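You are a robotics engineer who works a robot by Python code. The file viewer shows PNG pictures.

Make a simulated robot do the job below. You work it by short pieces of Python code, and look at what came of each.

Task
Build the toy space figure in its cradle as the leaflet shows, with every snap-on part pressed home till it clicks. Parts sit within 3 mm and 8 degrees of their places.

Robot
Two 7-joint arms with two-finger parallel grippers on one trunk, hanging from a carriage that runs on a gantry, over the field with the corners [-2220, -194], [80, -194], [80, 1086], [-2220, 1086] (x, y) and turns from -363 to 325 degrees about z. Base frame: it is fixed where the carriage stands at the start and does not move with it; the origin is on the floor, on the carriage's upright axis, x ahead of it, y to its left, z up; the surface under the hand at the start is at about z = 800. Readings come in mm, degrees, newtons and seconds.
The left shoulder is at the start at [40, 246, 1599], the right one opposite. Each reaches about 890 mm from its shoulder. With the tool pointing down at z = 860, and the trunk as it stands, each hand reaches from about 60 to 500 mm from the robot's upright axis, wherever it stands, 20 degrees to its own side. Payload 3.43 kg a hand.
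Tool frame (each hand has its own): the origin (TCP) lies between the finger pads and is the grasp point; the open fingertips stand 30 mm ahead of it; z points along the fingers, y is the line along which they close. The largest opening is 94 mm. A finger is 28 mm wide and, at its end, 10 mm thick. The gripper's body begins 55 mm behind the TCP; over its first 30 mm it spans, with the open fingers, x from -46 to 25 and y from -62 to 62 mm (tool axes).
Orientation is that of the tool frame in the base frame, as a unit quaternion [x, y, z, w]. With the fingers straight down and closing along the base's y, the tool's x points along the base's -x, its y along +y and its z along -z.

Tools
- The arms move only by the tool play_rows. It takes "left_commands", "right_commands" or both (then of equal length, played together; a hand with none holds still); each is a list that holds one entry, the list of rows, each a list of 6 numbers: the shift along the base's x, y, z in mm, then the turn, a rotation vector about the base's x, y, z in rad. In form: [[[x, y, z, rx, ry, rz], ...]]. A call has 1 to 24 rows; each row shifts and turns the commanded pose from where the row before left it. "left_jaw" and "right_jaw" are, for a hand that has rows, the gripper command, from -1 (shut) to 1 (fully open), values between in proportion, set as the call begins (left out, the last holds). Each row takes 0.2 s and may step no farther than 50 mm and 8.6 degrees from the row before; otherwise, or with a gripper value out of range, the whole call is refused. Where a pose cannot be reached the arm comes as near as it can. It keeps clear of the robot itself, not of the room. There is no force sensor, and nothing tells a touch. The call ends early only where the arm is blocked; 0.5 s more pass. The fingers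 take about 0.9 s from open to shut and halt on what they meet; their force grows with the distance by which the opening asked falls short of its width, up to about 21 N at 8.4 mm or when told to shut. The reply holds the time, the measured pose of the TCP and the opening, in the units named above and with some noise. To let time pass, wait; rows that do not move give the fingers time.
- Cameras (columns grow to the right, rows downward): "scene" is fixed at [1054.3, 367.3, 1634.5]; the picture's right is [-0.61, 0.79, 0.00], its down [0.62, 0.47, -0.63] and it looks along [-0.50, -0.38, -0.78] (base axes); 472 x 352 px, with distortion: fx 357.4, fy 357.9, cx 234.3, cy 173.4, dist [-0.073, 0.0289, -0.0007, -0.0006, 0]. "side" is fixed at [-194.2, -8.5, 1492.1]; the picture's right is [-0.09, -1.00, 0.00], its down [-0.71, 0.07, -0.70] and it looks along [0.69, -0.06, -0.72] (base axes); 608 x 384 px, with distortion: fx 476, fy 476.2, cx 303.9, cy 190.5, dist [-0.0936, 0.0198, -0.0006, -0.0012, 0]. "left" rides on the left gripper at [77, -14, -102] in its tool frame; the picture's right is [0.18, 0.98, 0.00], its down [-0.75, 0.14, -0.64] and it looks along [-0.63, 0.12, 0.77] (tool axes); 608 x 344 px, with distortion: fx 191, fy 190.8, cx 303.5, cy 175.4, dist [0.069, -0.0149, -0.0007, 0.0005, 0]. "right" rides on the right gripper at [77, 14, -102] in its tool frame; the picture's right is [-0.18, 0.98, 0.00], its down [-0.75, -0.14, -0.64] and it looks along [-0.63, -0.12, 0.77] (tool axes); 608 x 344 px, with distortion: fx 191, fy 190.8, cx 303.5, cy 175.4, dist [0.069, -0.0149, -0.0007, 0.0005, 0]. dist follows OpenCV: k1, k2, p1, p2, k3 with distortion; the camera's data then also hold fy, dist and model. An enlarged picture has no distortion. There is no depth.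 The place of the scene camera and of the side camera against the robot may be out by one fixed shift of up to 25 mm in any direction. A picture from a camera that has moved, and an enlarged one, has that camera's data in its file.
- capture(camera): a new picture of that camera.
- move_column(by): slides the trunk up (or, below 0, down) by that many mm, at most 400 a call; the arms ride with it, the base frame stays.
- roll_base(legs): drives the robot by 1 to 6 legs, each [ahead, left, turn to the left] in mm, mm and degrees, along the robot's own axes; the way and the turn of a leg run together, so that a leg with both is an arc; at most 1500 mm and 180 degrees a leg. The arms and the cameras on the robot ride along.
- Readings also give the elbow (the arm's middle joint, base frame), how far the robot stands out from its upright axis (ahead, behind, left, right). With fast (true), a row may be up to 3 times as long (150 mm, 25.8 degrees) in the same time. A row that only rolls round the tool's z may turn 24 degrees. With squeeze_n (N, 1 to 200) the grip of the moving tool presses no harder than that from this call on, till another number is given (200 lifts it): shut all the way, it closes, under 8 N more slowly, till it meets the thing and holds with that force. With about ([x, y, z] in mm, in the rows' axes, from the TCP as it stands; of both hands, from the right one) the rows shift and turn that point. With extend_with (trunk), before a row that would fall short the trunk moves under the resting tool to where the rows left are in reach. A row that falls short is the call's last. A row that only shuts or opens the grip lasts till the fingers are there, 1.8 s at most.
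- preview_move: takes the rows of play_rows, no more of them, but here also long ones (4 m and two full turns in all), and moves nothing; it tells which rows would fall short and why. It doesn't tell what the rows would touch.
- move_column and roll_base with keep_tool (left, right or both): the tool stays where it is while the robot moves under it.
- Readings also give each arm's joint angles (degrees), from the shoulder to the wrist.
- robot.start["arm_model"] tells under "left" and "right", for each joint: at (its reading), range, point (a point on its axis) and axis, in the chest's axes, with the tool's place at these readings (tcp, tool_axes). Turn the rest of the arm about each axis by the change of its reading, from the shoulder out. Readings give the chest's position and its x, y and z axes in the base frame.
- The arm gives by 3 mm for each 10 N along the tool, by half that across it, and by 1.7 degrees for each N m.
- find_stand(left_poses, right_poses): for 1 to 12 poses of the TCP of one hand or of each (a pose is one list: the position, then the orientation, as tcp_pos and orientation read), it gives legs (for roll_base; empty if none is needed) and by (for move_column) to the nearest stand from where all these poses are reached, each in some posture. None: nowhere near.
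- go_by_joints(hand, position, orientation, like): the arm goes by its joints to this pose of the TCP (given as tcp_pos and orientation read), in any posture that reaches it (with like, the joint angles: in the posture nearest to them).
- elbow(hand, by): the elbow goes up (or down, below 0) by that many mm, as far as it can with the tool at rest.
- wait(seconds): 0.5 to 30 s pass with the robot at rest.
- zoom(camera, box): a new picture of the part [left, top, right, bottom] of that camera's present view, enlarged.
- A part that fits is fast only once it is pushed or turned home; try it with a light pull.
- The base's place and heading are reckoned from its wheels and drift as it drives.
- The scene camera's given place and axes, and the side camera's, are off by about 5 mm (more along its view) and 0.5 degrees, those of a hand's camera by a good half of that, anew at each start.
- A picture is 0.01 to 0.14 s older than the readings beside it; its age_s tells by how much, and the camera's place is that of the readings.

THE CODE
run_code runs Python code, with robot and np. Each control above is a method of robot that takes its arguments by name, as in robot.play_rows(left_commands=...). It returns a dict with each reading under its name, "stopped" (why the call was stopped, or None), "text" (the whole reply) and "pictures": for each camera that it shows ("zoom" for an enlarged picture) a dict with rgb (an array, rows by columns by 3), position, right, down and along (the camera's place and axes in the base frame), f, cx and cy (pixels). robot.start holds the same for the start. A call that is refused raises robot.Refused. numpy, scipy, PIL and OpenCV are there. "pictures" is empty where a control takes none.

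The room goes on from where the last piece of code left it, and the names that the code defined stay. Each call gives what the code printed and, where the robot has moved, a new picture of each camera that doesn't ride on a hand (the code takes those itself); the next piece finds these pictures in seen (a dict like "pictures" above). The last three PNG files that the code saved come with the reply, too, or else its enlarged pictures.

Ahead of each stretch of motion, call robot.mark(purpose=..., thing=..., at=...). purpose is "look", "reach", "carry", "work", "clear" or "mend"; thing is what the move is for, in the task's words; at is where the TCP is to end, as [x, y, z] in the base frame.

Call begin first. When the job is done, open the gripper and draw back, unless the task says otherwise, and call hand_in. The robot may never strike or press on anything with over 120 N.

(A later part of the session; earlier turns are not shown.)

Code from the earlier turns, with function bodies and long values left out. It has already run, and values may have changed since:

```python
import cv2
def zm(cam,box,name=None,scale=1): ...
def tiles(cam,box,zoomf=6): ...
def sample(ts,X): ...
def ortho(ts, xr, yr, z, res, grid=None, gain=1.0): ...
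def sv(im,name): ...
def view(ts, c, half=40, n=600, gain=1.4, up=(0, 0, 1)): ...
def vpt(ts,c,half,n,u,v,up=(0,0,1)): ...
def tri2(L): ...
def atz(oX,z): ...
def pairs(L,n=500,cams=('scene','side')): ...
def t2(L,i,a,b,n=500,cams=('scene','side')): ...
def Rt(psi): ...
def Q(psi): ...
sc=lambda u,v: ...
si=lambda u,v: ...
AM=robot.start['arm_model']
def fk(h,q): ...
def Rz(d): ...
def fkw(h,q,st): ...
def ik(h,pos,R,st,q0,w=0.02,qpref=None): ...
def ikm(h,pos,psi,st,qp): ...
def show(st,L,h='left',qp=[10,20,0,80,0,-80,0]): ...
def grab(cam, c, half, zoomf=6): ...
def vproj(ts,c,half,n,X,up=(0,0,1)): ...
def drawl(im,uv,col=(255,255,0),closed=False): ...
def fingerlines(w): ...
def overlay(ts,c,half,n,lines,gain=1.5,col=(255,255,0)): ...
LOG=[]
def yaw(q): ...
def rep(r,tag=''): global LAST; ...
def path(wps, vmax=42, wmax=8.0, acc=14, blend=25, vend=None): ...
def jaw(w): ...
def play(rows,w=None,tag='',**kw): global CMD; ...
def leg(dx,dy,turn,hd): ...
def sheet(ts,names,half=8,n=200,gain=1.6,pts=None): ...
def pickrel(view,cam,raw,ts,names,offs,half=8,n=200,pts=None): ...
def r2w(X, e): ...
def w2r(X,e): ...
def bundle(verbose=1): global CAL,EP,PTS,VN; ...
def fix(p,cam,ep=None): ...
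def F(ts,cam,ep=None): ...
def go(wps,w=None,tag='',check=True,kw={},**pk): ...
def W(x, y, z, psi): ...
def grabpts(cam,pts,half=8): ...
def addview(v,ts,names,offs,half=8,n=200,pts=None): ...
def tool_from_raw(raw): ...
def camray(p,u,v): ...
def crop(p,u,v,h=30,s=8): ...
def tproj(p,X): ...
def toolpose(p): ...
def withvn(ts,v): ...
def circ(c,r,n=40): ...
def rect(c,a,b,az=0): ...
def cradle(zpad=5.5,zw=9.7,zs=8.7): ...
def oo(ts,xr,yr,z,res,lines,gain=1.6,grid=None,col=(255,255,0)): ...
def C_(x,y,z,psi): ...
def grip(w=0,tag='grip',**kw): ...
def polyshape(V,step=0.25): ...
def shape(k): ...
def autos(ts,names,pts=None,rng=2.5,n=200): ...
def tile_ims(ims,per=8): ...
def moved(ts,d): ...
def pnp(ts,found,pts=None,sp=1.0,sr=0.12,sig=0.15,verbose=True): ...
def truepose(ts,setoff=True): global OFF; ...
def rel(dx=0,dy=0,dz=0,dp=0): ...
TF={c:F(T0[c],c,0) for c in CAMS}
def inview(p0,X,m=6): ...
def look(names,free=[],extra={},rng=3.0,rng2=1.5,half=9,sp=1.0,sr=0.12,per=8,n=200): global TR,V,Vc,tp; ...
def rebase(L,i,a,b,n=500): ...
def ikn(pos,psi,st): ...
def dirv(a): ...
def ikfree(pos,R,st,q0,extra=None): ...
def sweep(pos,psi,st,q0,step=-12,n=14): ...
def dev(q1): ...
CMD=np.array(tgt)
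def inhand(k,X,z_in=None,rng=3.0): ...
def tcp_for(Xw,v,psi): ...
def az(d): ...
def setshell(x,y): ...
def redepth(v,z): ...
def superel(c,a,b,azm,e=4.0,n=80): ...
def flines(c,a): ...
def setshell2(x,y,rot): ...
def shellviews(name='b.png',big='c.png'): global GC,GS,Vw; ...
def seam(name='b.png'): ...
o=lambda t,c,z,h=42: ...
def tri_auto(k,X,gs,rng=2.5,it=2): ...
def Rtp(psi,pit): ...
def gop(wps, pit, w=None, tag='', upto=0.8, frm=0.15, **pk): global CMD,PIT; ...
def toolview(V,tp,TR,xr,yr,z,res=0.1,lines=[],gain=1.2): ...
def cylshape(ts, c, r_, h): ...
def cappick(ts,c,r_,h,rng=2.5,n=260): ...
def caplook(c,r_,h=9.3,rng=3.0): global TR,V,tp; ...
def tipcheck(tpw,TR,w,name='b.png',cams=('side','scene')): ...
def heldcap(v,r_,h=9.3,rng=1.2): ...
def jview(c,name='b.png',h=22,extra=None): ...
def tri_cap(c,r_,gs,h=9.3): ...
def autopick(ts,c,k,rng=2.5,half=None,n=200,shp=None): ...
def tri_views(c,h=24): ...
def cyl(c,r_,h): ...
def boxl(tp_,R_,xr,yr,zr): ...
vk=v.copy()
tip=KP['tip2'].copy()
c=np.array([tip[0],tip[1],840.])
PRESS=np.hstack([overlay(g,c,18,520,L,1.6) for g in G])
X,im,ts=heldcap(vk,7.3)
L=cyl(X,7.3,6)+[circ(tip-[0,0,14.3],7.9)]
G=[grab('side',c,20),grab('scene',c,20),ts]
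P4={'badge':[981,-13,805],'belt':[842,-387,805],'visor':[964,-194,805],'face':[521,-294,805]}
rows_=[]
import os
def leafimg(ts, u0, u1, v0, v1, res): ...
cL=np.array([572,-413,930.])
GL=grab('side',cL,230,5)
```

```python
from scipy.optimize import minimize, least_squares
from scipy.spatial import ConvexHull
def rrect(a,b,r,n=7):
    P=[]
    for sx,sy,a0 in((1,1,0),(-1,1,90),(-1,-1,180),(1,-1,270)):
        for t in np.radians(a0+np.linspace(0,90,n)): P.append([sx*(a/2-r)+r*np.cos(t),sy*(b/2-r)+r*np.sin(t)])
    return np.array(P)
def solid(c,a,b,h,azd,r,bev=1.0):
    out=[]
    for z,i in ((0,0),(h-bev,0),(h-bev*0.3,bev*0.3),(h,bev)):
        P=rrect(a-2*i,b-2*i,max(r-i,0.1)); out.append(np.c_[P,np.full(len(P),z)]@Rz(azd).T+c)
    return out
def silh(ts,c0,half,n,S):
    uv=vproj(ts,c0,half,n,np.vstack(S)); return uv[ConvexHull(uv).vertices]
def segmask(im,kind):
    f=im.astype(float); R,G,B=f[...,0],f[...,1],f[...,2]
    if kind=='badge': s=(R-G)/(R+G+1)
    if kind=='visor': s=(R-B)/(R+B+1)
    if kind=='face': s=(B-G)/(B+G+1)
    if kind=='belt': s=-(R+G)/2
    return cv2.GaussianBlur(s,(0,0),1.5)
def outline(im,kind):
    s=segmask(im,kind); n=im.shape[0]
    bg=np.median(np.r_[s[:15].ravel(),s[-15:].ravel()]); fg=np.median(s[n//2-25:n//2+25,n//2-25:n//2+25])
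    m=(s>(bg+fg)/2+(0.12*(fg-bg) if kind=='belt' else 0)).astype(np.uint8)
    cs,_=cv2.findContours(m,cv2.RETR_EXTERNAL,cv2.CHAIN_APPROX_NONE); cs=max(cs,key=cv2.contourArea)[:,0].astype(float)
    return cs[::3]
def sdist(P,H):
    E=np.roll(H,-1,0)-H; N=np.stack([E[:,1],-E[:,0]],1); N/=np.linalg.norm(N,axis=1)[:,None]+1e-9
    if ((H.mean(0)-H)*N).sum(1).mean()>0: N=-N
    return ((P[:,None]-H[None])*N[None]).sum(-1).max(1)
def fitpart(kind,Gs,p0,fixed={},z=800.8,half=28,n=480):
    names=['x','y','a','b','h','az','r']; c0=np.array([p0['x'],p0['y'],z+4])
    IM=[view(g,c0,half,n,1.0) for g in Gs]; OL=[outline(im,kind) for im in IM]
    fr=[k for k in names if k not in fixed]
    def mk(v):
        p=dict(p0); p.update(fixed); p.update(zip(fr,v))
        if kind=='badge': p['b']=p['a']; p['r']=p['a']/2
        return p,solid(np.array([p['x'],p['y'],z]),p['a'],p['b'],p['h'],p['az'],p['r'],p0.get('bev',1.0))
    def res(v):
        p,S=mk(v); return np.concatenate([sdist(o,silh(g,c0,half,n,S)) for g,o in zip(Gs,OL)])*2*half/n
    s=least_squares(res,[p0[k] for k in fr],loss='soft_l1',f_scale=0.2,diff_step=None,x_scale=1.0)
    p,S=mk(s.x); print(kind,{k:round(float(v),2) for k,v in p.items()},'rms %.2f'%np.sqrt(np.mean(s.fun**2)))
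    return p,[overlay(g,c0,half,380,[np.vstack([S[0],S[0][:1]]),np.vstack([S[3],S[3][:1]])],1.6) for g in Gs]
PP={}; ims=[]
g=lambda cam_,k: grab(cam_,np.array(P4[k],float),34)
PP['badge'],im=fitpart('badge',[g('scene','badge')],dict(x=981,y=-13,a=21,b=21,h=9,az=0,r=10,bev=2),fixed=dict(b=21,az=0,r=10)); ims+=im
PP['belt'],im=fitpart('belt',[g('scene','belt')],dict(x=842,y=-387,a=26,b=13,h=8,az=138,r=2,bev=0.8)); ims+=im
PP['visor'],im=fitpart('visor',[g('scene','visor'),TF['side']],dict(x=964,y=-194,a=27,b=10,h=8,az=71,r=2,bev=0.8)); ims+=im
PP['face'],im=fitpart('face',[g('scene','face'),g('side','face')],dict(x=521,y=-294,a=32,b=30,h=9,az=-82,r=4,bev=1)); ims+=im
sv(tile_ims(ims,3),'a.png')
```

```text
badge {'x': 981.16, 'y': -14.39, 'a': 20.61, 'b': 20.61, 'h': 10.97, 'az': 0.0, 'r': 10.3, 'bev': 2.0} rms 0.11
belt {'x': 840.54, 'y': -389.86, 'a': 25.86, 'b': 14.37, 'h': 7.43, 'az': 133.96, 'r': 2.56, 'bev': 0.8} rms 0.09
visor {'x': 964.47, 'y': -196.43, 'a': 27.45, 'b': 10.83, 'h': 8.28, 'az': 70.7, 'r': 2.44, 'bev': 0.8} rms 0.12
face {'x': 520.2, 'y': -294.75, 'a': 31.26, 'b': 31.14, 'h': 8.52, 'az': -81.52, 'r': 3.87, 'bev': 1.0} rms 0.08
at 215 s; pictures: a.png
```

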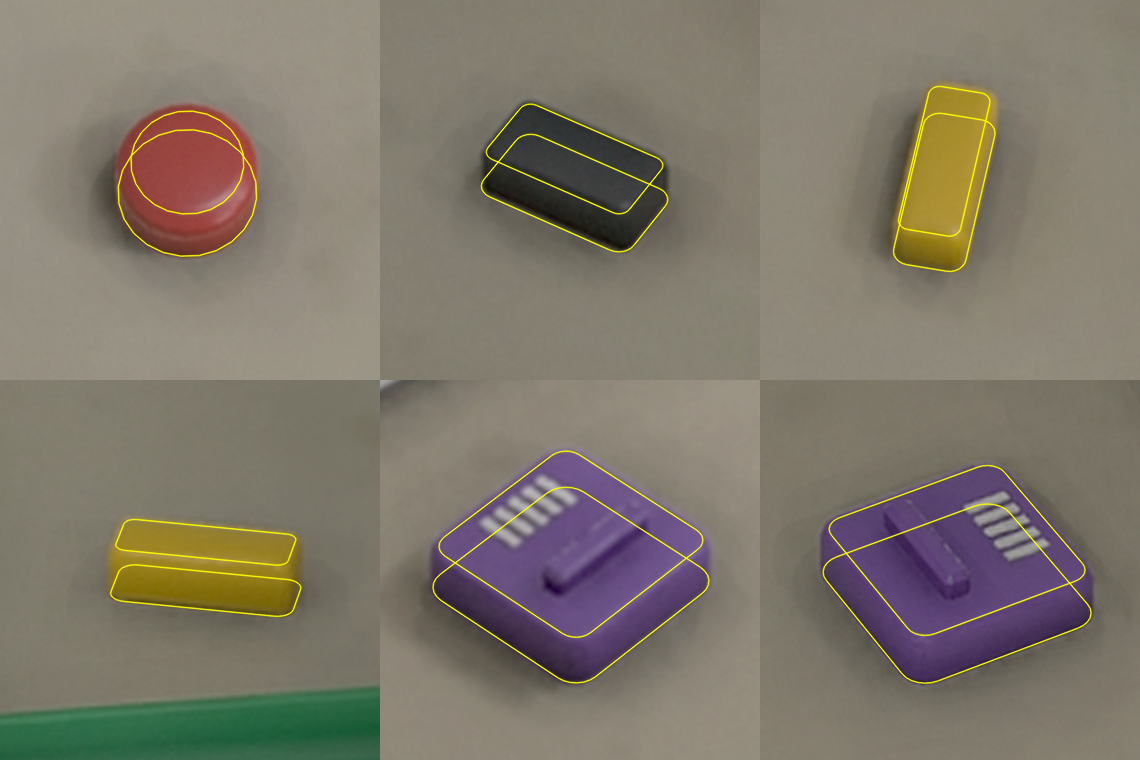

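```python
for t,r in LOG[:60]:
    if 'right_elbow' in r: print(t,np.round(r['right_tcp_pos']),round(yaw(r['right_orientation'])),np.round(r['right_elbow']),round(r['chest position'][2]),round(r['robot x, y, heading'][2]),np.round(r['right_joint angles']))
print({k:v for k,v in LAST.items() if k not in('pictures','text')})
```

```text
over back [ 852.   13. 1159.] 97 [ 515.  -47. 1360.] 1600 45 [ 36.  18.  19.  53.  44. -94.  58.]
column [854.  13. 884.] 98 [ 511.  -47. 1087.] 1324 45 [ 36.  18.  19.  53.  44. -94.  57.]
down [851.   8. 845.] 97 [ 511.  -39. 1085.] 1324 45 [ 37.  17.  25.  47.  41. -86.  58.]
grip [851.   8. 845.] 97 [ 511.  -39. 1085.] 1324 45 [ 37.  17.  25.  47.  41. -86.  58.]
carry [572. -93. 870.] 90 [ 270. -231. 1007.] 1324 45 [ -21.   11.   17.  120.   53. -110.   72.]
seat [570. -92. 853.] 90 [ 259. -216. 1002.] 1324 45 [ -20.    8.   17.  118.   54. -107.   69.]
open [570. -92. 853.] 90 [ 262. -219. 1000.] 1324 45 [ -20.    8.   17.  118.   54. -107.   69.]
up [569. -91. 876.] 90 [ 268. -235. 1005.] 1324 45 [ -22.   11.   17.  122.   53. -111.   73.]
to spool [ 818. -291.  867.] 90 [ 488. -174. 1062.] 1324 45 [ 18.  29.  52.  61.  36. -95.  42.]
down [ 816. -294.  848.] 90 [ 489. -167. 1061.] 1324 45 [ 19.  29.  54.  57.  34. -92.  42.]
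grip [ 817. -294.  848.] 90 [ 489. -167. 1061.] 1324 45 [ 19.  29.  54.  57.  34. -92.  42.]
carry [571. -88. 885.] 180 [ 482.  155. 1267.] 1321 45 [  83.  -13.  120.  121.   66.  -22. -150.]
align [568. -91. 880.] 180 [ 474.  160. 1260.] 1321 45 [  82.  -13.  120.  121.   66.  -22. -150.]
insert [569. -89. 858.] 180 [ 476.  153. 1247.] 1321 45 [  80.  -13.  122.  118.   64.  -24. -147.]
seat [569. -89. 858.] 180 [ 480.  154. 1246.] 1321 45 [  80.  -13.  122.  118.   64.  -24. -147.]
open [569. -89. 858.] 180 [ 480.  154. 1246.] 1321 45 [  80.  -13.  122.  118.   64.  -24. -147.]
up [568. -92. 879.] 180 [ 481.  153. 1255.] 1321 45 [  82.  -13.  120.  121.   66.  -23. -150.]
to head [ 804. -150.  867.] 68 [ 609.  -21. 1304.] 1324 45 [ 90.  25. 131.  70.  50.  12. -33.]
down [ 806. -151.  842.] 68 [ 603.  -26. 1277.] 1324 45 [ 84.  26. 132.  65.  52.  10. -30.]
grip [ 806. -152.  842.] 68 [ 603.  -26. 1277.] 1324 45 [ 84.  26. 132.  65.  52.  10. -30.]
carry [ 570. -156.  871.] 90 [ 553.   92. 1283.] 1323 45 [ 87.   4. 127. 120.  58. -21. -74.]
insert [ 571. -156.  857.] 90 [ 553.   86. 1279.] 1324 45 [ 85.   5. 129. 118.  57. -21. -72.]
seat [ 570. -156.  856.] 90 [ 552.   85. 1274.] 1324 45 [ 85.   5. 129. 118.  57. -22. -72.]
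open [ 570. -156.  856.] 90 [ 554.   84. 1276.] 1324 45 [ 85.   5. 129. 118.  57. -22. -72.]
column [ 570. -156. 1032.] 90 [ 554.   86. 1453.] 1499 45 [ 85.   5. 129. 118.  56. -21. -72.]
way [ 501. -104.  909.] 100 [ 460.  132. 1348.] 1499 45 [ 68. -11. 138. 107.  43. -35. -55.]
elbow [ 501. -103.  909.] 100 [ 389.  143. 1300.] 1499 45 [ 56. -22. 121. 106.  53. -42. -44.]
out [ 562. -158.  896.] 115 [ 439.   85. 1277.] 1499 45 [ 51.  -9. 116.  94.  59. -40. -62.]
elbow [ 561. -158.  896.] 115 [ 350.   51. 1212.] 1499 45 [ 30. -16.  88.  92.  68. -57. -42.]
elbow [ 561. -158.  896.] 115 [ 352.   49. 1209.] 1499 45 [ 30. -16.  88.  92.  68. -57. -42.]
joints [306.  30. 916.] 119 [ 149. -252. 1218.] 1500 45 [-38.   2. -25. 114.  50. -72.  80.]
down [305.  33. 846.] 119 [ 116. -202. 1220.] 1500 45 [-38.  -8. -12. 101.  31. -62.  83.]
grip [305.  34. 847.] 120 [ 116. -202. 1220.] 1500 45 [-38.  -8. -13. 101.  31. -62.  83.]
carry [594. -29. 874.] -107 [ 314. -185. 1168.] 1500 45 [-10.  10.  24.  84. -51. -73.  -1.]
align [592. -30. 873.] -107 [ 311. -187. 1168.] 1500 45 [-10.  10.  24.  84. -51. -73.  -1.]
insert [593. -30. 859.] -107 [ 321. -192. 1169.] 1500 45 [-10.  12.  21.  82. -48. -70.  -1.]
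open [593. -30. 859.] -107 [ 321. -192. 1169.] 1500 45 [-10.  12.  21.  82. -48. -70.  -1.]
to tB [255. -65. 867.] 114 [  61. -261. 1288.] 1501 45 [-56.  -9.  -6. 111.  17. -54.  94.]
down [254. -64. 846.] 114 [  65. -254. 1279.] 1501 45 [-54.  -9.  -5. 107.  16. -52.  94.]
grip [254. -64. 846.] 114 [  66. -253. 1278.] 1501 45 [-54.  -9.  -5. 107.  16. -52.  94.]
carry [538. -32. 884.] -77 [ 380. -277. 1220.] 1500 45 [-16.  33.  -3.  92. -64. -55.  14.]
carry [546. -30. 873.] -72 [ 392. -274. 1220.] 1500 45 [-14.  35.  -6.  89. -60. -53.   8.]
insert [549. -29. 860.] -72 [ 389. -273. 1217.] 1500 45 [-13.  34.  -7.  87. -57. -52.   5.]
seat [549. -29. 860.] -72 [ 391. -270. 1220.] 1500 45 [-13.  34.  -7.  87. -57. -52.   5.]
open [548. -29. 860.] -72 [ 392. -272. 1219.] 1500 45 [-13.  34.  -7.  87. -56. -52.   5.]
up [547. -30. 876.] -72 [ 388. -279. 1220.] 1500 45 [-14.  35.  -5.  90. -61. -53.   8.]
to uA [366.  44. 863.] -142 [ 268. -274. 1198.] 1500 45 [-26.  19. -19. 103. -22. -70.  54.]
down [367.  46. 846.] -142 [ 276. -264. 1194.] 1500 45 [-25.  20. -21.  99. -20. -68.  54.]
grip [367.  46. 846.] -142 [ 276. -264. 1194.] 1500 45 [-25.  20. -21.  99. -20. -68.  54.]
carry [ 524. -116.  873.] 180 [ 214. -208. 1178.] 1500 45 [-24.  -0.  36.  96. -47. -71.  56.]
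align [ 520. -114.  872.] 180 [ 212. -207. 1179.] 1500 45 [-24.  -0.  36.  97. -46. -71.  57.]
insert [ 521. -113.  860.] 180 [ 216. -215. 1180.] 1500 45 [-24.   1.  33.  94. -43. -69.  56.]
open [ 521. -113.  860.] 180 [ 216. -215. 1180.] 1500 45 [-24.   1.  33.  94. -43. -69.  56.]
to uB [ 334. -271.  863.] -161 [  80. -296. 1289.] 1500 45 [-56.  -6.  36. 103. -38. -44.  29.]
down [ 334. -272.  844.] -161 [  90. -293. 1282.] 1500 45 [-55.  -5.  35.  99. -36. -43.  27.]
grip [ 334. -272.  844.] -161 [  88. -290. 1283.] 1500 45 [-55.  -5.  35.  99. -36. -43.  27.]
carry [ 617. -114.  871.] -179 [ 313. -202. 1172.] 1500 45 [-11.  11.  37.  81. -54. -71.  61.]
insert [ 617. -114.  859.] -179 [ 313. -206. 1176.] 1500 45 [-12.  12.  34.  79. -50. -68.  60.]
open [ 617. -114.  859.] -179 [ 313. -206. 1176.] 1500 45 [-12.  12.  34.  79. -50. -68.  60.]
up [ 617. -113.  872.] -179 [ 312. -200. 1170.] 1500 45 [-11.  11.  37.  81. -54. -71.  61.]
{'stopped': None, 't': 214.9, 'left_tcp_pos': [357.5, 399.4, 967.6], 'left_orientation': [-0.385, 0.923, 0.0, 0.0], 'left_width': 94.1, 'left_joint angles': [10.1, -4.4, -23.5, 81.7, 0.3, -92.8, 23.6], 'left_elbow': [20.6, 266.6, 1170.3], 'right_tcp_pos': [499.6, -119.6, 871.5], 'right_orientation': [-0.421, 0.907, -0.001, 0.0], 'right_width': 14.2, 'right_joint angles': [-12.2, 65.6, -43.9, 100.3, -35.8, -32.4, 86.5], 'right_elbow': [486.5, -333.1, 1337.1], "right joints allow a turn about the tool's z of": [190.0, -270.0], 'trunk travel left (down, up)': [-653.0, 128.0], 'robot x, y, heading': [76.8, 30.5, 45.3], 'stands out': [510.0, 94.0, 308.0, 624.0], 'chest position': [76.8, 29.8, 1499.8], 'chest axes': [[0.7038, 0.7104, 0.0], [-0.7104, 0.7038, 0.0], [0.0, 0.0, 1.0]]}
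at 215 s; pictures: none, as the robot has not moved
```

```python
RG=np.array(AM['right']['range'])
def fkJ(q,st):
    m=AM['right']; R=np.eye(3); t=np.zeros(3); P=[];A=[]
    for i in range(7):
        p=np.array(m['point'][i]); a=np.array(m['axis'][i]); a=a/np.linalg.norm(a)
        P.append(R@p+t); A.append(R@a)
        Ri=cv2.Rodrigues(a*np.radians(q[i]-m['at'][i]))[0]
        t=R@(p-Ri@p)+t; R=R@Ri
    Z=Rz(st[2]); c=np.array([st[0],st[1],st[3]])
    p=Z@(R@np.array(m['tcp'])+t)+c; Rw=Z@R@np.array(m['tool_axes']).T
    P=np.array(P)@Z.T+c; A=np.array(A)@Z.T
    J=np.vstack([np.cross(A,p-P).T,A.T*300])
    return p,Rw,J,P
def track(q,poses,sts,W=np.ones(7),qp=None,k=0.0):
    q=np.array(q,float); out=[]
    for (x,y,z,ps),st in zip(poses,sts):
        for it in range(8):
            p,Rw,J,P=fkJ(q,st); e=np.r_[np.array([x,y,z])-p,cv2.Rodrigues(Rt(ps)@Rw.T)[0].ravel()*300]
            if it and np.linalg.norm(e)<0.05: break
            w=W.copy()
            for _ in range(3):
                Jw=J*w; Ji=(w[:,None]*Jw.T)@np.linalg.inv(Jw@Jw.T+4*np.eye(6)); dq=np.degrees(Ji@e)
                if it==0 and qp is not None: dq=dq+(np.eye(7)-Ji@J)@(k*(qp-q)*np.array([1,1,1,1,1,1,0]))
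                bad=((q+dq<RG[:,0]+3)|(q+dq>RG[:,1]-3))&(w>1e-3)
                if not bad.any(): break
                w[bad]=1e-4
            q=q+dq*min(1,10/np.abs(dq).max())
        p,Rw,J,P=fkJ(q,st); e=np.r_[np.array([x,y,z])-p,cv2.Rodrigues(Rt(ps)@Rw.T)[0].ravel()*300]
        out.append((q.copy(),P[3].copy(),np.linalg.norm(e)))
    return out
def stof(r): return (r['chest position'][0],r['chest position'][1],r['robot x, y, heading'][2],r['chest position'][2])
L_=[(t,r) for t,r in LOG if 'right_elbow' in r]
pairs=[]
for (t0,a),(t1,b) in zip(L_[:-1],L_[1:]):
    if np.linalg.norm(np.subtract(a['right_tcp_pos'],b['right_tcp_pos']))>100 and t1 not in('joints','column','way') and abs(stof(a)[3]-stof(b)[3])<10: pairs.append((t1,a,b))
def simpair(a,b,**kw):
    qa=a['right_joint angles']; pa,Ra,_,_=fkJ(qa,stof(a)); pb,Rb,_,_=fkJ(b['right_joint angles'],stof(b))
    if abs(Ra[2,2])<0.995 or abs(Rb[2,2])<0.995: return None
    best=None
    ya,yb=yaw(a['right_orientation']),yaw(b['right_orientation']); d=(yb-ya+180)%360-180
    for dd in ([d] if abs(d)<100 else [d,d-360*np.sign(d)]):
        s=np.linspace(0,1,25)[1:]; poses=[[*(pa+(pb-pa)*u+[0,0,35*min(1,4*u,4*(1-u))]),ya+dd*u] for u in s]
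        o=track(qa,poses,[stof(a)]*len(s),**kw); e=np.abs(o[-1][0]-b['right_joint angles']).max()
        if best is None or e<best[0]: best=(e,o[-1])
    return best
for t,a,b in pairs:
    s=simpair(a,b)
    if s: print(t,'err %.0f'%s[0],np.round(s[1][0]),np.round(b['right_joint angles']))
```

```text
carry err 48 [ -14.   -9.   37.  122.    5. -106.   92.] [ -21.   11.   17.  120.   53. -110.   72.]
to spool err 39 [ 15.  28.  60.  65.  -3. -96.  75.] [ 18.  29.  52.  61.  36. -95.  42.]
carry err 156 [ -12.  -10.   40.  124.   -1. -109.    6.] [  83.  -13.  120.  121.   66.  -22. -150.]
to head err 1 [ 90.  25. 130.  70.  52.  12. -32.] [ 90.  25. 131.  70.  50.  12. -33.]
carry err 1 [ 87.   4. 128. 120.  58. -20. -74.] [ 87.   4. 127. 120.  58. -21. -74.]
carry err 0 [-10.  10.  24.  84. -51. -73.  -1.] [-10.  10.  24.  84. -51. -73.  -1.]
to tB err 12 [-56. -19.   1. 111.  17. -53.  81.] [-56.  -9.  -6. 111.  17. -54.  94.]
carry err 4 [-16.  30.   1.  92. -64. -57.  10.] [-16.  33.  -3.  92. -64. -55.  14.]
to uA err 6 [-25.  21. -20. 103. -27. -70.  60.] [-26.  19. -19. 103. -22. -70.  54.]
carry err 0 [-23.  -0.  37.  96. -47. -72.  56.] [-24.  -0.  36.  96. -47. -71.  56.]
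to uB err 1 [-56.  -7.  37. 103. -39. -44.  28.] [-56.  -6.  36. 103. -38. -44.  29.]
carry err 0 [-11.  11.  37.  81. -54. -71.  61.] [-11.  11.  37.  81. -54. -71.  61.]
to front err 5 [ 19.  13.  26.  49.  -7. -71. 106.] [ 19.  12.  28.  49.  -3. -72. 101.]
carry err 1 [-12.  -9.  39.  94.  -4. -79. 101.] [-12.  -9.  39.  94.  -5. -79. 102.]
to sA err 3 [-47.  51. -18. 110. -24. -44. -70.] [-48.  48. -14. 110. -25. -45. -72.]
carry err 1 [-11.  13.  10.  88. -54. -72.   1.] [-12.  14.  10.  89. -55. -71.   2.]
to fA err 0 [-48.   2.  10. 109. -19. -61.  30.] [-48.   2.  10. 109. -19. -60.  30.]
carry err 1 [ -7.  19.  27.  74. -59. -66.   8.] [ -7.  18.  28.  75. -58. -67.   7.]
to fB err 82 [-63. -13.  16.  98. -13. -38. -11.] [-43.  49. -65. 104.  31. -41.  52.]
carry err 0 [ -5.  63. -49. 101. -40. -36.  31.] [ -5.  63. -48. 101. -40. -36.  31.]
to oB err 1 [-30.  74. -56.  99.  -3. -23.  38.] [-30.  74. -55.  99.  -4. -23.  38.]
carry err 1 [  6.  52. -44.  91. -54. -38.  51.] [  7.  52. -45.  91. -55. -38.  52.]
to oA err 1 [-20.  73. -48.  89. -20. -15.  39.] [-21.  73. -48.  89. -21. -15.  39.]
carry err 1 [ 11.  52. -43.  82. -56. -33.  46.] [ 11.  51. -42.  82. -57. -34.  45.]
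hover kA err 2 [-15.  75. -52.  79. -22.  -5.  -3.] [-16.  74. -51.  79. -22.  -5.  -3.]
hover tip3 err 2 [  5.  64. -45.  80. -47. -19.  -0.] [  6.  65. -48.  80. -47. -18.   1.]
hover kB err 2 [-51.  66. -54.  93.  18. -17. 115.] [-50.  66. -56.  93.  18. -17. 116.]
hover tip2 err 1 [-13.  67. -43. 102. -36. -32.  87.] [-14.  66. -42. 102. -37. -33.  87.]
at 215 s; pictures: none, as the robot has not moved
```

```python
def simplan(segs,q0=None,st0=None,pose0=None,show=True):
    q=np.array(LAST['right_joint angles'] if q0 is None else q0,float); st=np.array(stof(LAST) if st0 is None else st0,float)
    pose=np.array([*fkJ(q,st)[0],CMD[3]]) if pose0 is None else np.array(pose0,float); worst=dict(err=0,j6=0,lim=99,elbz=9999,jump=0)
    for s in segs:
        poses=[];sts=[]
        if s[0]=='r':
            for w in s[2:]:
                w=np.array(w,float); n=int(max(np.linalg.norm(w[:3]-pose[:3])/20,abs(w[3]-pose[3])/5,1))+1
                for u in np.linspace(0,1,n+1)[1:]: poses.append(pose+(w-pose)*u); sts.append(st)
                pose=w
        else:
            st2=np.array(s[2],float); keep=s[3]
            if keep:
                for u in np.linspace(0,1,16)[1:]: poses.append(pose); sts.append(st+(st2-st)*u)
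            else:
                dh=st2[2]-st[2]; p=Rz(dh)@(pose[:3]-[st[0],st[1],st[3]])+[st2[0],st2[1],st2[3]]; pose=np.r_[p,pose[3]+dh]; poses=[pose]; sts=[st2]
            st=st2
        o=track(q,poses,sts); Qs=np.array([q]+[x[0] for x in o]); q=o[-1][0]
        lim=np.minimum(Qs-RG[:,0],RG[:,1]-Qs).min(0); err=max(x[2] for x in o); jump=np.abs(np.diff(Qs,axis=0)).max(); E=np.array([x[1] for x in o])
        worst=dict(err=max(worst['err'],err),j6=min(worst['j6'],Qs[:,5].min()),lim=min(worst['lim'],lim.min()),elbz=min(worst['elbz'],E[:,2].min()),jump=max(worst['jump'],jump))
        if show: print('%-9s'%s[1],np.round(pose).astype(int),'q',np.round(q).astype(int),'elb',np.round(o[-1][1]).astype(int),'err %.1f jump %.0f lim J%d %.0f j6min %.0f'%(err,jump,lim.argmin()+1,lim.min(),Qs[:,5].min()))
    return worst,q,st,pose
def planA(y0,h,zl,zh,pb=360,pb2=None):
    S=lambda z:(79,y0,h,z); pb2=pb2 or pb
    return [('r','lift',[500,-119,905,230]),('s','base',S(1500),False),
      ('r','out',[740,0,905,(pb+265)/2]),('s','col',S(zl),True),('r','badge',[975,-14,870,pb],[981,-14,834,pb]),
      ('r','back',[975,-14,870,pb],[760,-60,905,pb2]),('s','col',S(zh),True),('r','peg',[570,-107,905,pb2],[570,-107,877,pb2]),
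      ('r','belt',[570,-107,905,pb2],[835,-380,880,404],[840,-390,834,404]),
      ('r','rib',[840,-380,880,404],[570,-70,905,450],[570,-70,877,450])]
for y0,h,zl,zh in((-60,80,1250,1350),(-100,75,1235,1330)):
    print(y0,h,zl,zh); w=simplan(planA(y0,h,zl,zh))[0]; print(w)
```

```text
-60 80 1250 1350
lift      [ 500 -119  905  230] q [-13  70 -42 107 -38 -33  91] elb [ 496 -340 1365] err 0.0 jump 3 lim J4 37 j6min -33
base      [512  59 905 265] q [-13  70 -42 107 -38 -33  91] elb [ 634 -126 1365] err 0.0 jump 0 lim J4 37 j6min -33
out       [740   0 905 312] q [-13  80 -47  77 -29   2  29] elb [ 654 -117 1418] err 0.0 jump 6 lim J4 37 j6min -33
col       [740   0 905 312] q [-10 127 -63 112 -13  16  51] elb [ 618  -70 1428] err 0.0 jump 4 lim J2 20 j6min 2
badge     [981 -14 834 360] q [-52 102 -25  50 -17  44 -10] elb [ 668  -60 1263] err 34.8 jump 13 lim J1 14 j6min 16
back      [760 -60 905 360] q [ -3 126 -75 109  -9  18  -4] elb [ 618  -96 1426] err 22.6 jump 16 lim J1 14 j6min 18
col       [760 -60 905 360] q [ -6 110 -72  99 -11  11  -6] elb [ 655 -101 1438] err 0.0 jump 1 lim J2 21 j6min 11
peg       [ 570 -107  877  360] q [ -8 107 -84 126   2 -19  -9] elb [ 659 -109 1419] err 0.0 jump 4 lim J4 14 j6min -19
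belt      [ 840 -390  834  404] q [-46  59 -64  13  37  48 -39] elb [ 577 -243 1203] err 0.0 jump 24 lim J4 11 j6min -19
rib       [570 -70 877 450] q [  -1   58 -102   11   68   75  -23] elb [ 595 -122 1146] err 282.5 jump 11 lim J4 9 j6min 23
{'err': np.float64(282.48498586695194), 'j6': np.float64(-32.506760308680434), 'lim': np.float64(8.794513302685544), 'elbz': np.float64(1146.392473804265), 'jump': np.float64(24.243894620737166)}
-100 75 1235 1330
lift      [ 500 -119  905  230] q [-13  70 -42 107 -38 -33  91] elb [ 496 -340 1365] err 0.0 jump 3 lim J4 37 j6min -33
base      [520 -20 905 260] q [-13  70 -42 107 -38 -33  91] elb [ 627 -214 1365] err 0.0 jump 0 lim J4 37 j6min -33
out       [740   0 905 312] q [  5  71 -47  70 -46  -5  19] elb [ 639 -175 1373] err 0.0 jump 7 lim J4 37 j6min -33
col       [740   0 905 312] q [  6 114 -46 107 -47  12  44] elb [ 637 -199 1355] err 0.0 jump 4 lim J2 33 j6min -5
badge     [981 -14 834 360] q [-58 112 -19  56 -11  42  -1] elb [ 664  -94 1273] err 46.4 jump 27 lim J1 8 j6min 12
back      [760 -60 905 360] q [ -6 125 -55 108 -23  19  -2] elb [ 618 -164 1406] err 35.5 jump 10 lim J1 8 j6min 19
col       [760 -60 905 360] q [-14 110 -49  99 -24  11  -6] elb [ 653 -167 1418] err 0.0 jump 1 lim J2 22 j6min 11
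peg       [ 570 -107  877  360] q [-13 109 -62 129 -14 -19  -1] elb [ 654 -177 1411] err 0.0 jump 4 lim J4 11 j6min -19
belt      [ 840 -390  834  404] q [ -21   84 -101   47   38   30  -36] elb [ 641 -241 1269] err 0.0 jump 7 lim J4 11 j6min -19
rib       [570 -70 877 450] q [-27 111 -44 128 -17 -18 -84] elb [ 658 -146 1408] err 0.0 jump 8 lim J4 12 j6min -18
{'err': np.float64(46.38377015956879), 'j6': np.float64(-32.50676030868046), 'lim': np.float64(7.9216822942874145), 'elbz': np.float64(1269.263198539403), 'jump': np.float64(26.787878984332234)}
at 215 s; pictures: none, as the robot has not moved
```

```python
def ikj3(pos,psi,st,j3,q0=None):
    best=None
    for j7 in (-100,0,100):
        q=np.array([0,55,j3,35,0,-75,j7],float) if q0 is None else np.array(q0,float)
        idx=[0,1,3,4,5,6]
        def f(v):
            qq=q.copy(); qq[idx]=v; qq[2]=j3; p,Rw,_,_=fkJ(qq,st); return np.r_[p-pos,cv2.Rodrigues(Rw@Rt(psi).T)[0].ravel()*300]
        s=least_squares(f,np.clip(q[idx],RG[idx,0]+3,RG[idx,1]-3),bounds=(RG[idx,0]+2,RG[idx,1]-2))
        e=np.linalg.norm(s.fun); qq=q.copy(); qq[idx]=s.x; qq[2]=j3
        if best is None or e<best[1]-0.01: best=(qq,e)
        if e<0.05: break
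    return best
for st in ((79,-60,80,1240),(79,-100,80,1230),(79,-100,90,1230)):
    print(st)
    for j3 in (30,50,70,80,90,100,110,130):
        q,e=ikj3(np.array([981,-14,834.]),360,st,j3); print('  ',np.round(q),round(e,1),np.round(fkJ(q,st)[3][3]))
for t,r in LOG:
    if t in('column','over back','way','joints','open','up') and r['t']<90: print(t,r['t'])
print([ (t,r['t']) for t,r in LOG[:4]])
```

```text
(79, -60, 80, 1240)
   [  26.   71.   30.    4.  -60.  -55. -114.] 21.5 [ 660.  -55. 1165.]
   [  26.   68.   50.    4.  -36.  -70. -142.] 1.0 [ 658.  -57. 1156.]
   [  16.   54.   70.   32.  -22.  -87. -156.] 4.6 [ 624.  -57. 1072.]
   [ 50.  64.  80.   4.  65. -46. 116.] 26.5 [ 659.  -26. 1167.]
   [ 51.  65.  90.   4.  70. -35. 108.] 30.5 [ 660.  -33. 1170.]
   [ 53.  67. 100.   4.  72. -25. 103.] 32.7 [ 661.  -40. 1171.]
   [ 55.  67. 110.   7.  74. -14.  96.] 33.7 [ 660.  -39. 1169.]
   [ 64.  66. 130.  19.  71.  11.  79.] 31.6 [ 660.  -27. 1172.]
(79, -100, 80, 1230)
   [  35.   69.   30.    4.  -53.  -63. -119.] 16.2 [ 660.  -77. 1157.]
   [  29.   64.   50.   11.  -35.  -76. -139.] 0.0 [ 653.  -81. 1130.]
   [  18.   51.   70.   38.  -31.  -90. -147.] 18.9 [ 617.  -85. 1051.]
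   [ 57.  63.  80.   4.  69. -39. 114.] 30.9 [ 658.  -49. 1164.]
   [ 58.  64.  90.   4.  72. -29. 108.] 33.7 [ 659.  -57. 1166.]
   [ 60.  64. 100.   6.  74. -18. 102.] 35.1 [ 659.  -59. 1165.]
   [ 62.  64. 110.  10.  75.  -7.  95.] 35.2 [ 659.  -57. 1163.]
   [ 72.  64. 130.  21.  70.  18.  78.] 31.5 [ 658.  -45. 1171.]
(79, -100, 90, 1230)
   [ -3.  77.  30.   4. -73. -27. -95.] 33.2 [ 659.  -36. 1167.]
   [  -6.   75.   50.    4.  -68.  -43. -104.] 28.9 [ 659.  -46. 1164.]
   [ 25.  69.  70.   4.  32. -74. 156.] 15.1 [ 653.  -11. 1151.]
   [  -1.   71.   80.    4.  -35.  -72. -143.] 0.0 [ 656.  -56. 1149.]
   [  -2.   59.   90.   28.  -34.  -85. -146.] 8.6 [ 631.  -64. 1080.]
   [ 31.  72. 100.   4.  66. -46. 114.] 27.6 [ 657.  -25. 1162.]
   [ 33.  73. 110.   4.  70. -36. 108.] 31.2 [ 658.  -31. 1165.]
   [ 34.  75. 130.   6.  74. -16.  97.] 34.3 [ 659.  -41. 1165.]
over back 6.6
column 10.6
open 17.8
up 18.7
open 32.9
up 34.0
open 45.2
column 47.9
way 49.8
joints 57.9
open 67.5
open 82.7
up 83.6
[('over back', 6.6), ('column', 10.6), ('down', 12.0), ('grip', 13.3)]
at 215 s; pictures: none, as the robot has not moved
```

```python
def PO(x,y,z,psi): return [float(x),float(y),float(z)]+[float(a) for a in Q(psi)]
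far=[PO(981,-14,833,150),PO(981,-14,860,150),PO(840.5,-390,833,44),PO(964.5,-196,833,160.7),PO(964.5,-196,860,160.7)]
near=[PO(570,-107,877,150),PO(570,-70,877,90),PO(520,-295,833,98),PO(570,-157,872,270)]
for ps in (far,far+near,far[:2]):
    r=robot.find_stand(right_poses=ps); print(r['text'])
for st in ((79,-60,80,1250),(79,-60,80,1230),(79,-60,80,1200),(79,-100,80,1230),(79,-100,80,1200)):
    out=[]
    for pos,ps in (((981,-14,834),150),((964.5,-196,834),160),((840,-390,834),44)):
        q,e=ik('right',np.array(pos,float),Rt(ps),st,np.array([20,55,60,30,0,-85,30.]),w=0.01); out.append((np.round(q).astype(int).tolist(),round(e,1)))
    print(st,*out)
```

```text
legs: [[-73.0, -76.4, 0.0], [0.0, 0.0, 30.0]]
by: -400.0
legs: None
by: None
legs: [[0.0, 0.0, 30.0]]
by: -400.0
(79, -60, 80, 1250) ([20, 53, 66, 30, 1, -85, 34], np.float64(0.0)) ([-1, 54, 91, 33, 9, -87, 0], np.float64(0.0)) ([-18, 38, 116, 55, 15, -96, 91], np.float64(0.0))
(79, -60, 80, 1230) ([19, 52, 66, 35, 1, -90, 33], np.float64(0.0)) ([-1, 53, 91, 38, 11, -91, -1], np.float64(0.0)) ([-19, 38, 115, 58, 15, -100, 91], np.float64(0.0))
(79, -60, 80, 1200) ([19, 51, 66, 41, 2, -95, 33], np.float64(0.0)) ([-1, 53, 90, 43, 11, -96, -1], np.float64(0.0)) ([-20, 38, 115, 61, 15, -104, 92], np.float64(0.0))
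(79, -100, 80, 1230) ([24, 52, 60, 32, -1, -88, 38], np.float64(0.0)) ([3, 50, 85, 42, 9, -93, 4], np.float64(0.0)) ([-15, 34, 110, 65, 14, -103, 96], np.float64(0.0))
(79, -100, 80, 1200) ([24, 52, 61, 38, 0, -94, 38], np.float64(0.0)) ([3, 50, 85, 47, 9, -97, 4], np.float64(0.0)) ([-16, 35, 110, 69, 12, -107, 98], np.float64(0.0))
at 215 s; pictures: scene, side
```

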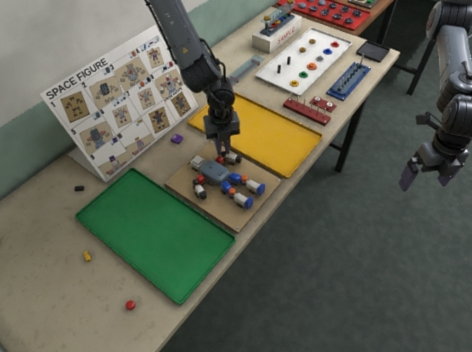

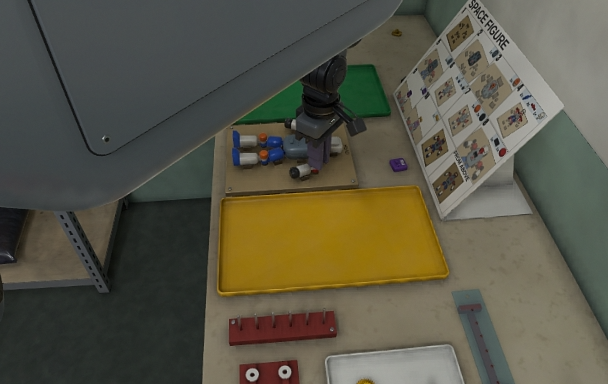

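```python
G0=F(tiles('scene',[240,0,472,200],3),'scene')
im=ortho(G0,[-450,250],[-450,300],801,0.8,50,1.4)
ql=LAST['left_joint angles']
for st in ((79,-60,80,1250),):
    p,R,P=fkw('left',ql,st); print(np.round(P),np.round(p))
    for a,b in zip(P[:-1],P[1:]): cv2.line(im,(int((300-a[1])/0.8),int((250-a[0])/0.8)),(int((300-b[1])/0.8),int((250-b[0])/0.8)),(255,0,255),2)
sv(im,'a.png')
zm('scene',[280,0,472,200],'b.png',2)
```

```text
[[ -85.    9. 1250.]
 [-157.   22. 1250.]
 [-146.   38. 1150.]
 [-103.  101.  923.]
 [  55.  337.  906.]
 [  98.  402.  909.]
 [  98.  402.  854.]] [ 98. 402. 719.]
at 215 s; pictures: a.png, b.png
```

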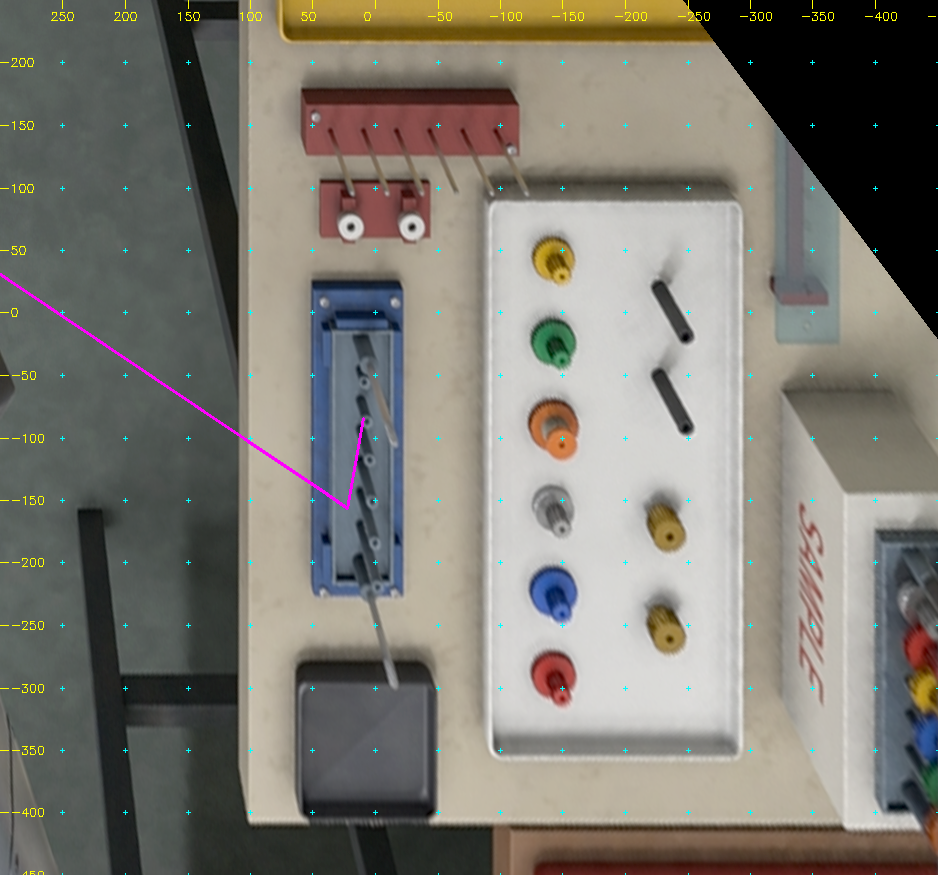

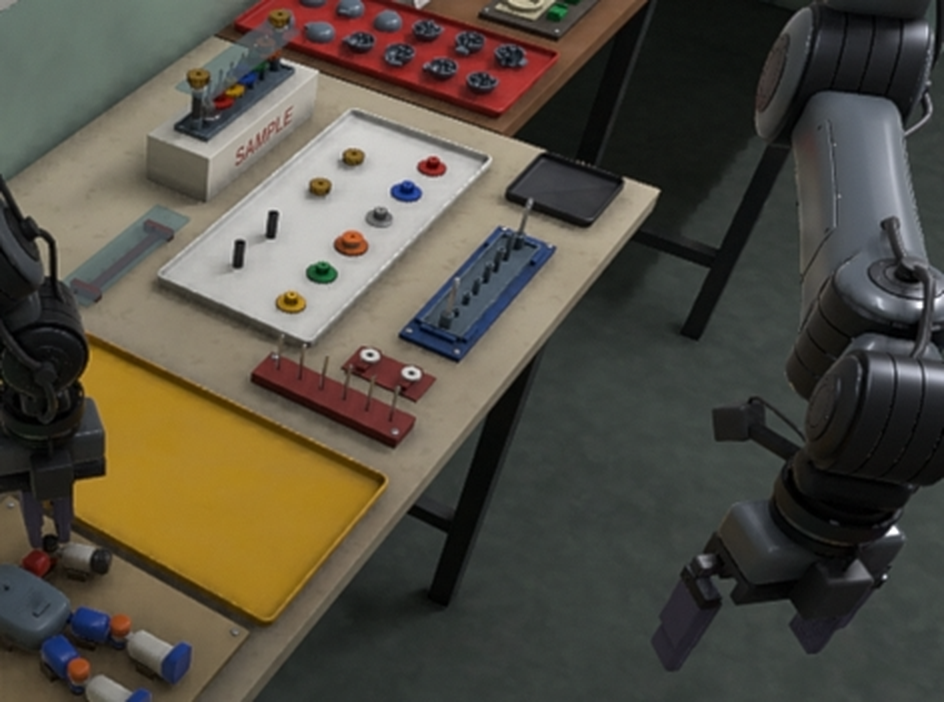

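```python
def planD(y0,h,zl,zb,zc):
    S=lambda z:(79,y0,h,z); d=zc-zl; db=zc-zb
    return [('s','up',S(zc),False),('r','peg',[575,-106,895,110],[570,-107,877,110]),
      ('r','tobelt',[570,-107,905,110],[840,-390,850+db,44]),('s','down',S(zb),False),('r','belt',[840,-390,832,44]),('s','up',S(zc),False),
      ('r','rib',[574,-75,895,90],[570,-70,877,90]),
      ('r','face',[570,-70,905,90],[525,-280,890,98],[520,-295,832,98]),
      ('r','head',[520,-295,885,120],[570,-160,890,270],[570,-157,870,270]),
      ('r','tovisor',[570,-157,905,270],[964,-196,850+d,250.7]),('s','down',S(zl),False),('r','visor',[964,-196,832,250.7]),('s','up',S(zc),False),
      ('r','frib',[575,-160,900,180],[570,-160,878,180])]
for y0,h,zl,zb,zc in((-45,80,1250,1330,1500),(-45,78,1250,1330,1450)):
    st=(79,y0,h,zl); q,e=ik('right',np.array([981,-14,834.]),Rt(150),st,np.array([20,55,60,30,0,-85,30.]),w=0.01); print(y0,h,zl,zb,zc,np.round(q),e)
    print(simplan(planD(y0,h,zl,zb,zc),q,st,[981,-14,834,150])[0])
```

```text
-45 80 1250 1330 1500 [ 18.  53.  68.  31.   1. -86.  32.] 0.0005490957806073232
up        [ 981  -14 1084  150] q [ 18  53  68  31   1 -86  32] elb [ 623  -32 1331] err 0.0 jump 0 lim J4 29 j6min -86
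peg       [ 570 -107  877  110] q [ 11 -19  98  98  34 -76  19] elb [ 260   21 1174] err 0.0 jump 20 lim J2 4 j6min -97
tobelt    [ 840 -390 1020   44] q [-20  50 128  26  40 -75  64] elb [ 583 -181 1318] err 0.0 jump 9 lim J2 3 j6min -93
down      [ 840 -390  850   44] q [-20  50 128  26  40 -75  64] elb [ 583 -181 1148] err 0.0 jump 0 lim J3 19 j6min -75
belt      [ 840 -390  832   44] q [-22  50 130  21  34 -71  69] elb [ 584 -187 1154] err 0.0 jump 3 lim J3 17 j6min -75
up        [ 840 -390 1002   44] q [-22  50 130  21  34 -71  69] elb [ 584 -187 1324] err 0.0 jump 0 lim J3 17 j6min -71
rib       [570 -70 877  90] q [ 19 -16  99  96  53 -70  20] elb [ 282   63 1182] err 0.0 jump 11 lim J2 7 j6min -88
face      [ 520 -295  832   98] q [ 12   1 138  80  25 -70  -1] elb [ 361   -9 1164] err 0.0 jump 6 lim J2 6 j6min -80
head      [ 570 -157  870  270] q [ -6 -18 100  94 -36 -75 -74] elb [ 248  -74 1171] err 0.0 jump 3 lim J2 5 j6min -81
tovisor   [ 964 -196 1100  251] q [ -8  55  99  33 -18 -88 -67] elb [ 614 -127 1332] err 0.0 jump 9 lim J2 5 j6min -99
down      [ 964 -196  850  251] q [ -8  55  99  33 -18 -88 -67] elb [ 614 -127 1082] err 0.0 jump 0 lim J6 27 j6min -88
visor     [ 964 -196  832  251] q [ -8  56  98  28 -17 -84 -68] elb [ 617 -128 1088] err 0.0 jump 3 lim J4 26 j6min -88
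up        [ 964 -196 1082  251] q [ -8  56  98  28 -17 -84 -68] elb [ 617 -128 1338] err 0.0 jump 0 lim J4 26 j6min -84
frib      [ 570 -160  878  180] q [  5 -18 106  98   1 -79 -26] elb [ 255  -13 1170] err 0.0 jump 11 lim J2 4 j6min -97
{'err': np.float64(0.0437952764486263), 'j6': np.float64(-99.31560159937209), 'lim': np.float64(3.4602418909573487), 'elbz': np.float64(1082.376097445684), 'jump': np.float64(19.763977010733225)}
-45 78 1250 1330 1450 [ 22.  52.  64.  30.   0. -86.  34.] 0.00024277371207701134
up        [ 981  -14 1034  150] q [ 22  52  64  30   0 -86  34] elb [ 624  -38 1283] err 0.0 jump 0 lim J4 28 j6min -86
peg       [ 570 -107  877  110] q [  1 -20  81 106  53 -85  14] elb [ 246  -28 1121] err 0.0 jump 20 lim J2 3 j6min -100
tobelt    [ 840 -390  970   44] q [-16  50 123  28  44 -75  61] elb [ 585 -183 1265] err 0.0 jump 9 lim J2 3 j6min -99
down      [ 840 -390  850   44] q [-16  50 123  28  44 -75  61] elb [ 585 -183 1145] err 0.0 jump 0 lim J3 24 j6min -75
belt      [ 840 -390  832   44] q [-17  51 126  23  38 -71  65] elb [ 585 -188 1149] err 0.0 jump 3 lim J3 21 j6min -75
up        [ 840 -390  952   44] q [-17  51 126  23  38 -71  65] elb [ 585 -188 1269] err 0.0 jump 0 lim J3 21 j6min -71
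rib       [570 -70 877  90] q [  3 -17  74 104  76 -82  17] elb [ 266  -16 1118] err 0.0 jump 11 lim J5 3 j6min -99
face      [ 520 -295  832   98] q [ 14   1 132  89  49 -76 -21] elb [ 368   -5 1116] err 0.0 jump 10 lim J5 5 j6min -93
head      [ 570 -157  870  270] q [  3 -20 106 105 -31 -85 -86] elb [ 245  -32 1121] err 0.0 jump 11 lim J2 3 j6min -89
tovisor   [ 964 -196 1050  251] q [ -2  54  93  36 -12 -89 -72] elb [ 611 -127 1274] err 0.0 jump 9 lim J2 3 j6min -103
down      [ 964 -196  850  251] q [ -2  54  93  36 -12 -89 -72] elb [ 611 -127 1075] err 0.0 jump 0 lim J6 26 j6min -89
visor     [ 964 -196  832  251] q [ -3  55  92  31 -11 -86 -73] elb [ 614 -128 1079] err 0.0 jump 2 lim J6 26 j6min -89
up        [ 964 -196 1032  251] q [ -3  55  92  31 -11 -86 -73] elb [ 614 -128 1279] err 0.0 jump 0 lim J6 29 j6min -86
frib      [ 570 -160  878  180] q [  5 -18 101 105  12 -88 -35] elb [ 259  -19 1119] err 14.3 jump 11 lim J2 5 j6min -100
{'err': np.float64(14.278384164814671), 'j6': np.float64(-102.56220193360197), 'lim': np.float64(3.0323060364799765), 'elbz': np.float64(1074.5310885180018), 'jump': np.float64(19.946264091867167)}
at 215 s; pictures: none, as the robot has not moved
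```

```python
def planC(zl,zb):
    h=80
    return [('r','lift',[965,-20,895,130]),('s','base',(-290,-100,h,zl),False),('r','peg',[570,-107,877,110]),
      ('r','lift',[570,-107,905,100]),('s','up',(-290,-100,h,zb),False),('s','base',(60,-100,h,zb),False),('r','belt',[840,-390,850,44],[840,-390,832,44]),
      ('r','lift',[840,-370,895,60]),('s','base',(-180,90,h,zb),False),('r','rib',[574,-75,895,90],[570,-70,877,90]),
      ('r','face',[570,-70,905,90],[525,-280,890,98],[520,-295,832,98]),
      ('r','head',[520,-295,885,120],[570,-160,890,270],[570,-157,870,270])]
st=(79,-20,80,1255); q,e=ik('right',np.array([981,-14,834.]),Rt(150),st,np.array([20,55,60,30,0,-85,30.]),w=0.01); print(np.round(q),e)
print(simplan(planC(1255,1350),q,st,[981,-14,834,150])[0])
def planB(h,y0,zc,zl):
    S=lambda z:(79,y0,h,z); d=zc-zl
    return [('s','up',(79,-20,78,zc),False),('r','peg',[575,-106,895,150],[570,-107,877,150]),('r','lift',[570,-107,905,150]),('s','base',S(zc),True),
      ('r','belt',[800,-340,880,55],[840,-390,850,44],[840,-390,832,44]),
      ('r','rib',[830,-375,870,44],[574,-75,895,90],[570,-70,877,90]),
      ('r','face',[570,-70,905,90],[525,-280,890,98],[520,-295,832,98]),
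      ('r','head',[520,-295,885,120],[570,-160,890,270],[570,-157,870,270]),
      ('r','tovisor',[570,-157,905,270],[964,-196,850+d,250.7]),('s','down',S(zl),False),('r','visor',[964,-196,832,250.7]),('s','up',S(zc),False),
      ('r','frib',[575,-160,900,180],[570,-160,878,180])]
st=(79,-20,78,1255); q,e=ik('right',np.array([981,-14,834.]),Rt(150),st,np.array([20,55,60,30,0,-85,30.]),w=0.01); print(np.round(q),e)
print(simplan(planB(55,-125,1450,1230),q,st,[981,-14,834,150])[0])
```

```text
[ 16.  54.  71.  30.   3. -85.  29.] 0.0005872134278556415
lift      [965 -20 895 130] q [  12   48   71   50   14 -100   39] elb [ 605  -19 1057] err 0.0 jump 6 lim J6 15 j6min -100
base      [ 596 -100  895  130] q [  12   48   71   50   14 -100   39] elb [ 236  -99 1057] err 0.0 jump 0 lim J6 15 j6min -100
peg       [ 570 -107  877  110] q [   9   43   71   57   25 -102   50] elb [ 215 -104 1030] err 0.0 jump 2 lim J6 13 j6min -102
lift      [ 570 -107  905  100] q [   7   44   68   59   30 -106   57] elb [ 220 -109 1037] err 0.0 jump 2 lim J6 9 j6min -106
up        [ 570 -107 1000  100] q [   7   44   68   59   30 -106   57] elb [ 220 -109 1132] err 0.0 jump 0 lim J6 9 j6min -106
base      [ 920 -107 1000  100] q [   7   44   68   59   30 -106   57] elb [ 570 -109 1132] err 0.0 jump 0 lim J6 9 j6min -106
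belt      [ 840 -390  832   44] q [-13  48 119  26  31 -72  77] elb [ 563 -211 1150] err 0.0 jump 5 lim J6 9 j6min -106
lift      [ 840 -370  895   60] q [-10  40 106  48  39 -90  59] elb [ 539 -196 1117] err 0.0 jump 7 lim J4 24 j6min -90
base      [ 600 -180  895   60] q [-10  40 106  48  39 -90  59] elb [ 299   -6 1117] err 0.0 jump 0 lim J6 25 j6min -90
rib       [570 -70 877  90] q [ -4  25  90  71  35 -98  45] elb [ 235   35 1057] err 0.0 jump 4 lim J6 15 j6min -100
face      [ 520 -295  832   98] q [-20  35 127  41  17 -80  25] elb [ 264  -59 1112] err 0.0 jump 5 lim J6 12 j6min -103
head      [ 570 -157  870  270] q [-17  33 117  53 -56 -89 -66] elb [ 259  -38 1097] err 0.0 jump 3 lim J3 20 j6min -94
{'err': np.float64(0.04163512975335227), 'j6': np.float64(-105.82230157819853), 'lim': np.float64(9.177698421801466), 'elbz': np.float64(1030.3880168542814), 'jump': np.float64(6.854390729540778)}
[ 19.  53.  67.  30.   1. -85.  31.] 0.00036372914192017356
up        [ 981  -14 1029  150] q [ 19  53  67  30   1 -85  31] elb [ 624  -23 1283] err 0.0 jump 0 lim J4 28 j6min -85
peg       [ 570 -107  877  150] q [  0 -17  93 104   0 -89  15] elb [ 259  -17 1117] err 29.7 jump 12 lim J2 6 j6min -100
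lift      [ 570 -107  905  150] q [  0 -17  93 108   0 -94  15] elb [ 259  -17 1117] err 32.2 jump 3 lim J2 6 j6min -94
base      [ 570 -107  905  150] q [ 22 -18  93  95  -1 -91  15] elb [ 316  -89 1142] err 195.4 jump 2 lim J2 5 j6min -95
belt      [ 840 -390  832   44] q [ 18  43  64  13   0 -59 120] elb [ 558 -308 1237] err 175.7 jump 63 lim J2 5 j6min -92
rib       [570 -70 877  90] q [-12  -5  24 101  -6 -88 126] elb [ 264 -258 1113] err 0.0 jump 17 lim J4 11 j6min -91
face      [ 520 -295  832   98] q [ 27 -19 100  99  59 -62 -19] elb [ 318  -67 1154] err 7.2 jump 37 lim J2 3 j6min -92
head      [ 570 -157  870  270] q [   2  -15   40   96   80  -77 -156] elb [ 268 -164 1119] err 34.1 jump 20 lim J2 3 j6min -77
tovisor   [ 964 -196 1070  251] q [  56   42   30   18   36  -82 -100] elb [ 621 -191 1335] err 0.0 jump 17 lim J5 4 j6min -110
down      [ 964 -196  850  251] q [  56   42   30   18   36  -82 -100] elb [ 621 -191 1115] err 0.0 jump 0 lim J4 16 j6min -82
visor     [ 964 -196  832  251] q [ 56  42  31  14  29 -78 -95] elb [ 623 -196 1118] err 0.0 jump 3 lim J4 12 j6min -82
up        [ 964 -196 1052  251] q [ 56  42  31  14  29 -78 -95] elb [ 623 -196 1338] err 0.0 jump 0 lim J4 12 j6min -78
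frib      [ 570 -160  878  180] q [ -6  -9  30  99  77 -85 -53] elb [ 267 -217 1112] err 0.0 jump 16 lim J5 3 j6min -109
{'err': np.float64(195.40078382559682), 'j6': np.float64(-109.6005528702302), 'lim': np.float64(3.082933045671794), 'elbz': np.float64(1109.7689143075343), 'jump': np.float64(63.371408788392884)}
at 215 s; pictures: none, as the robot has not moved
```

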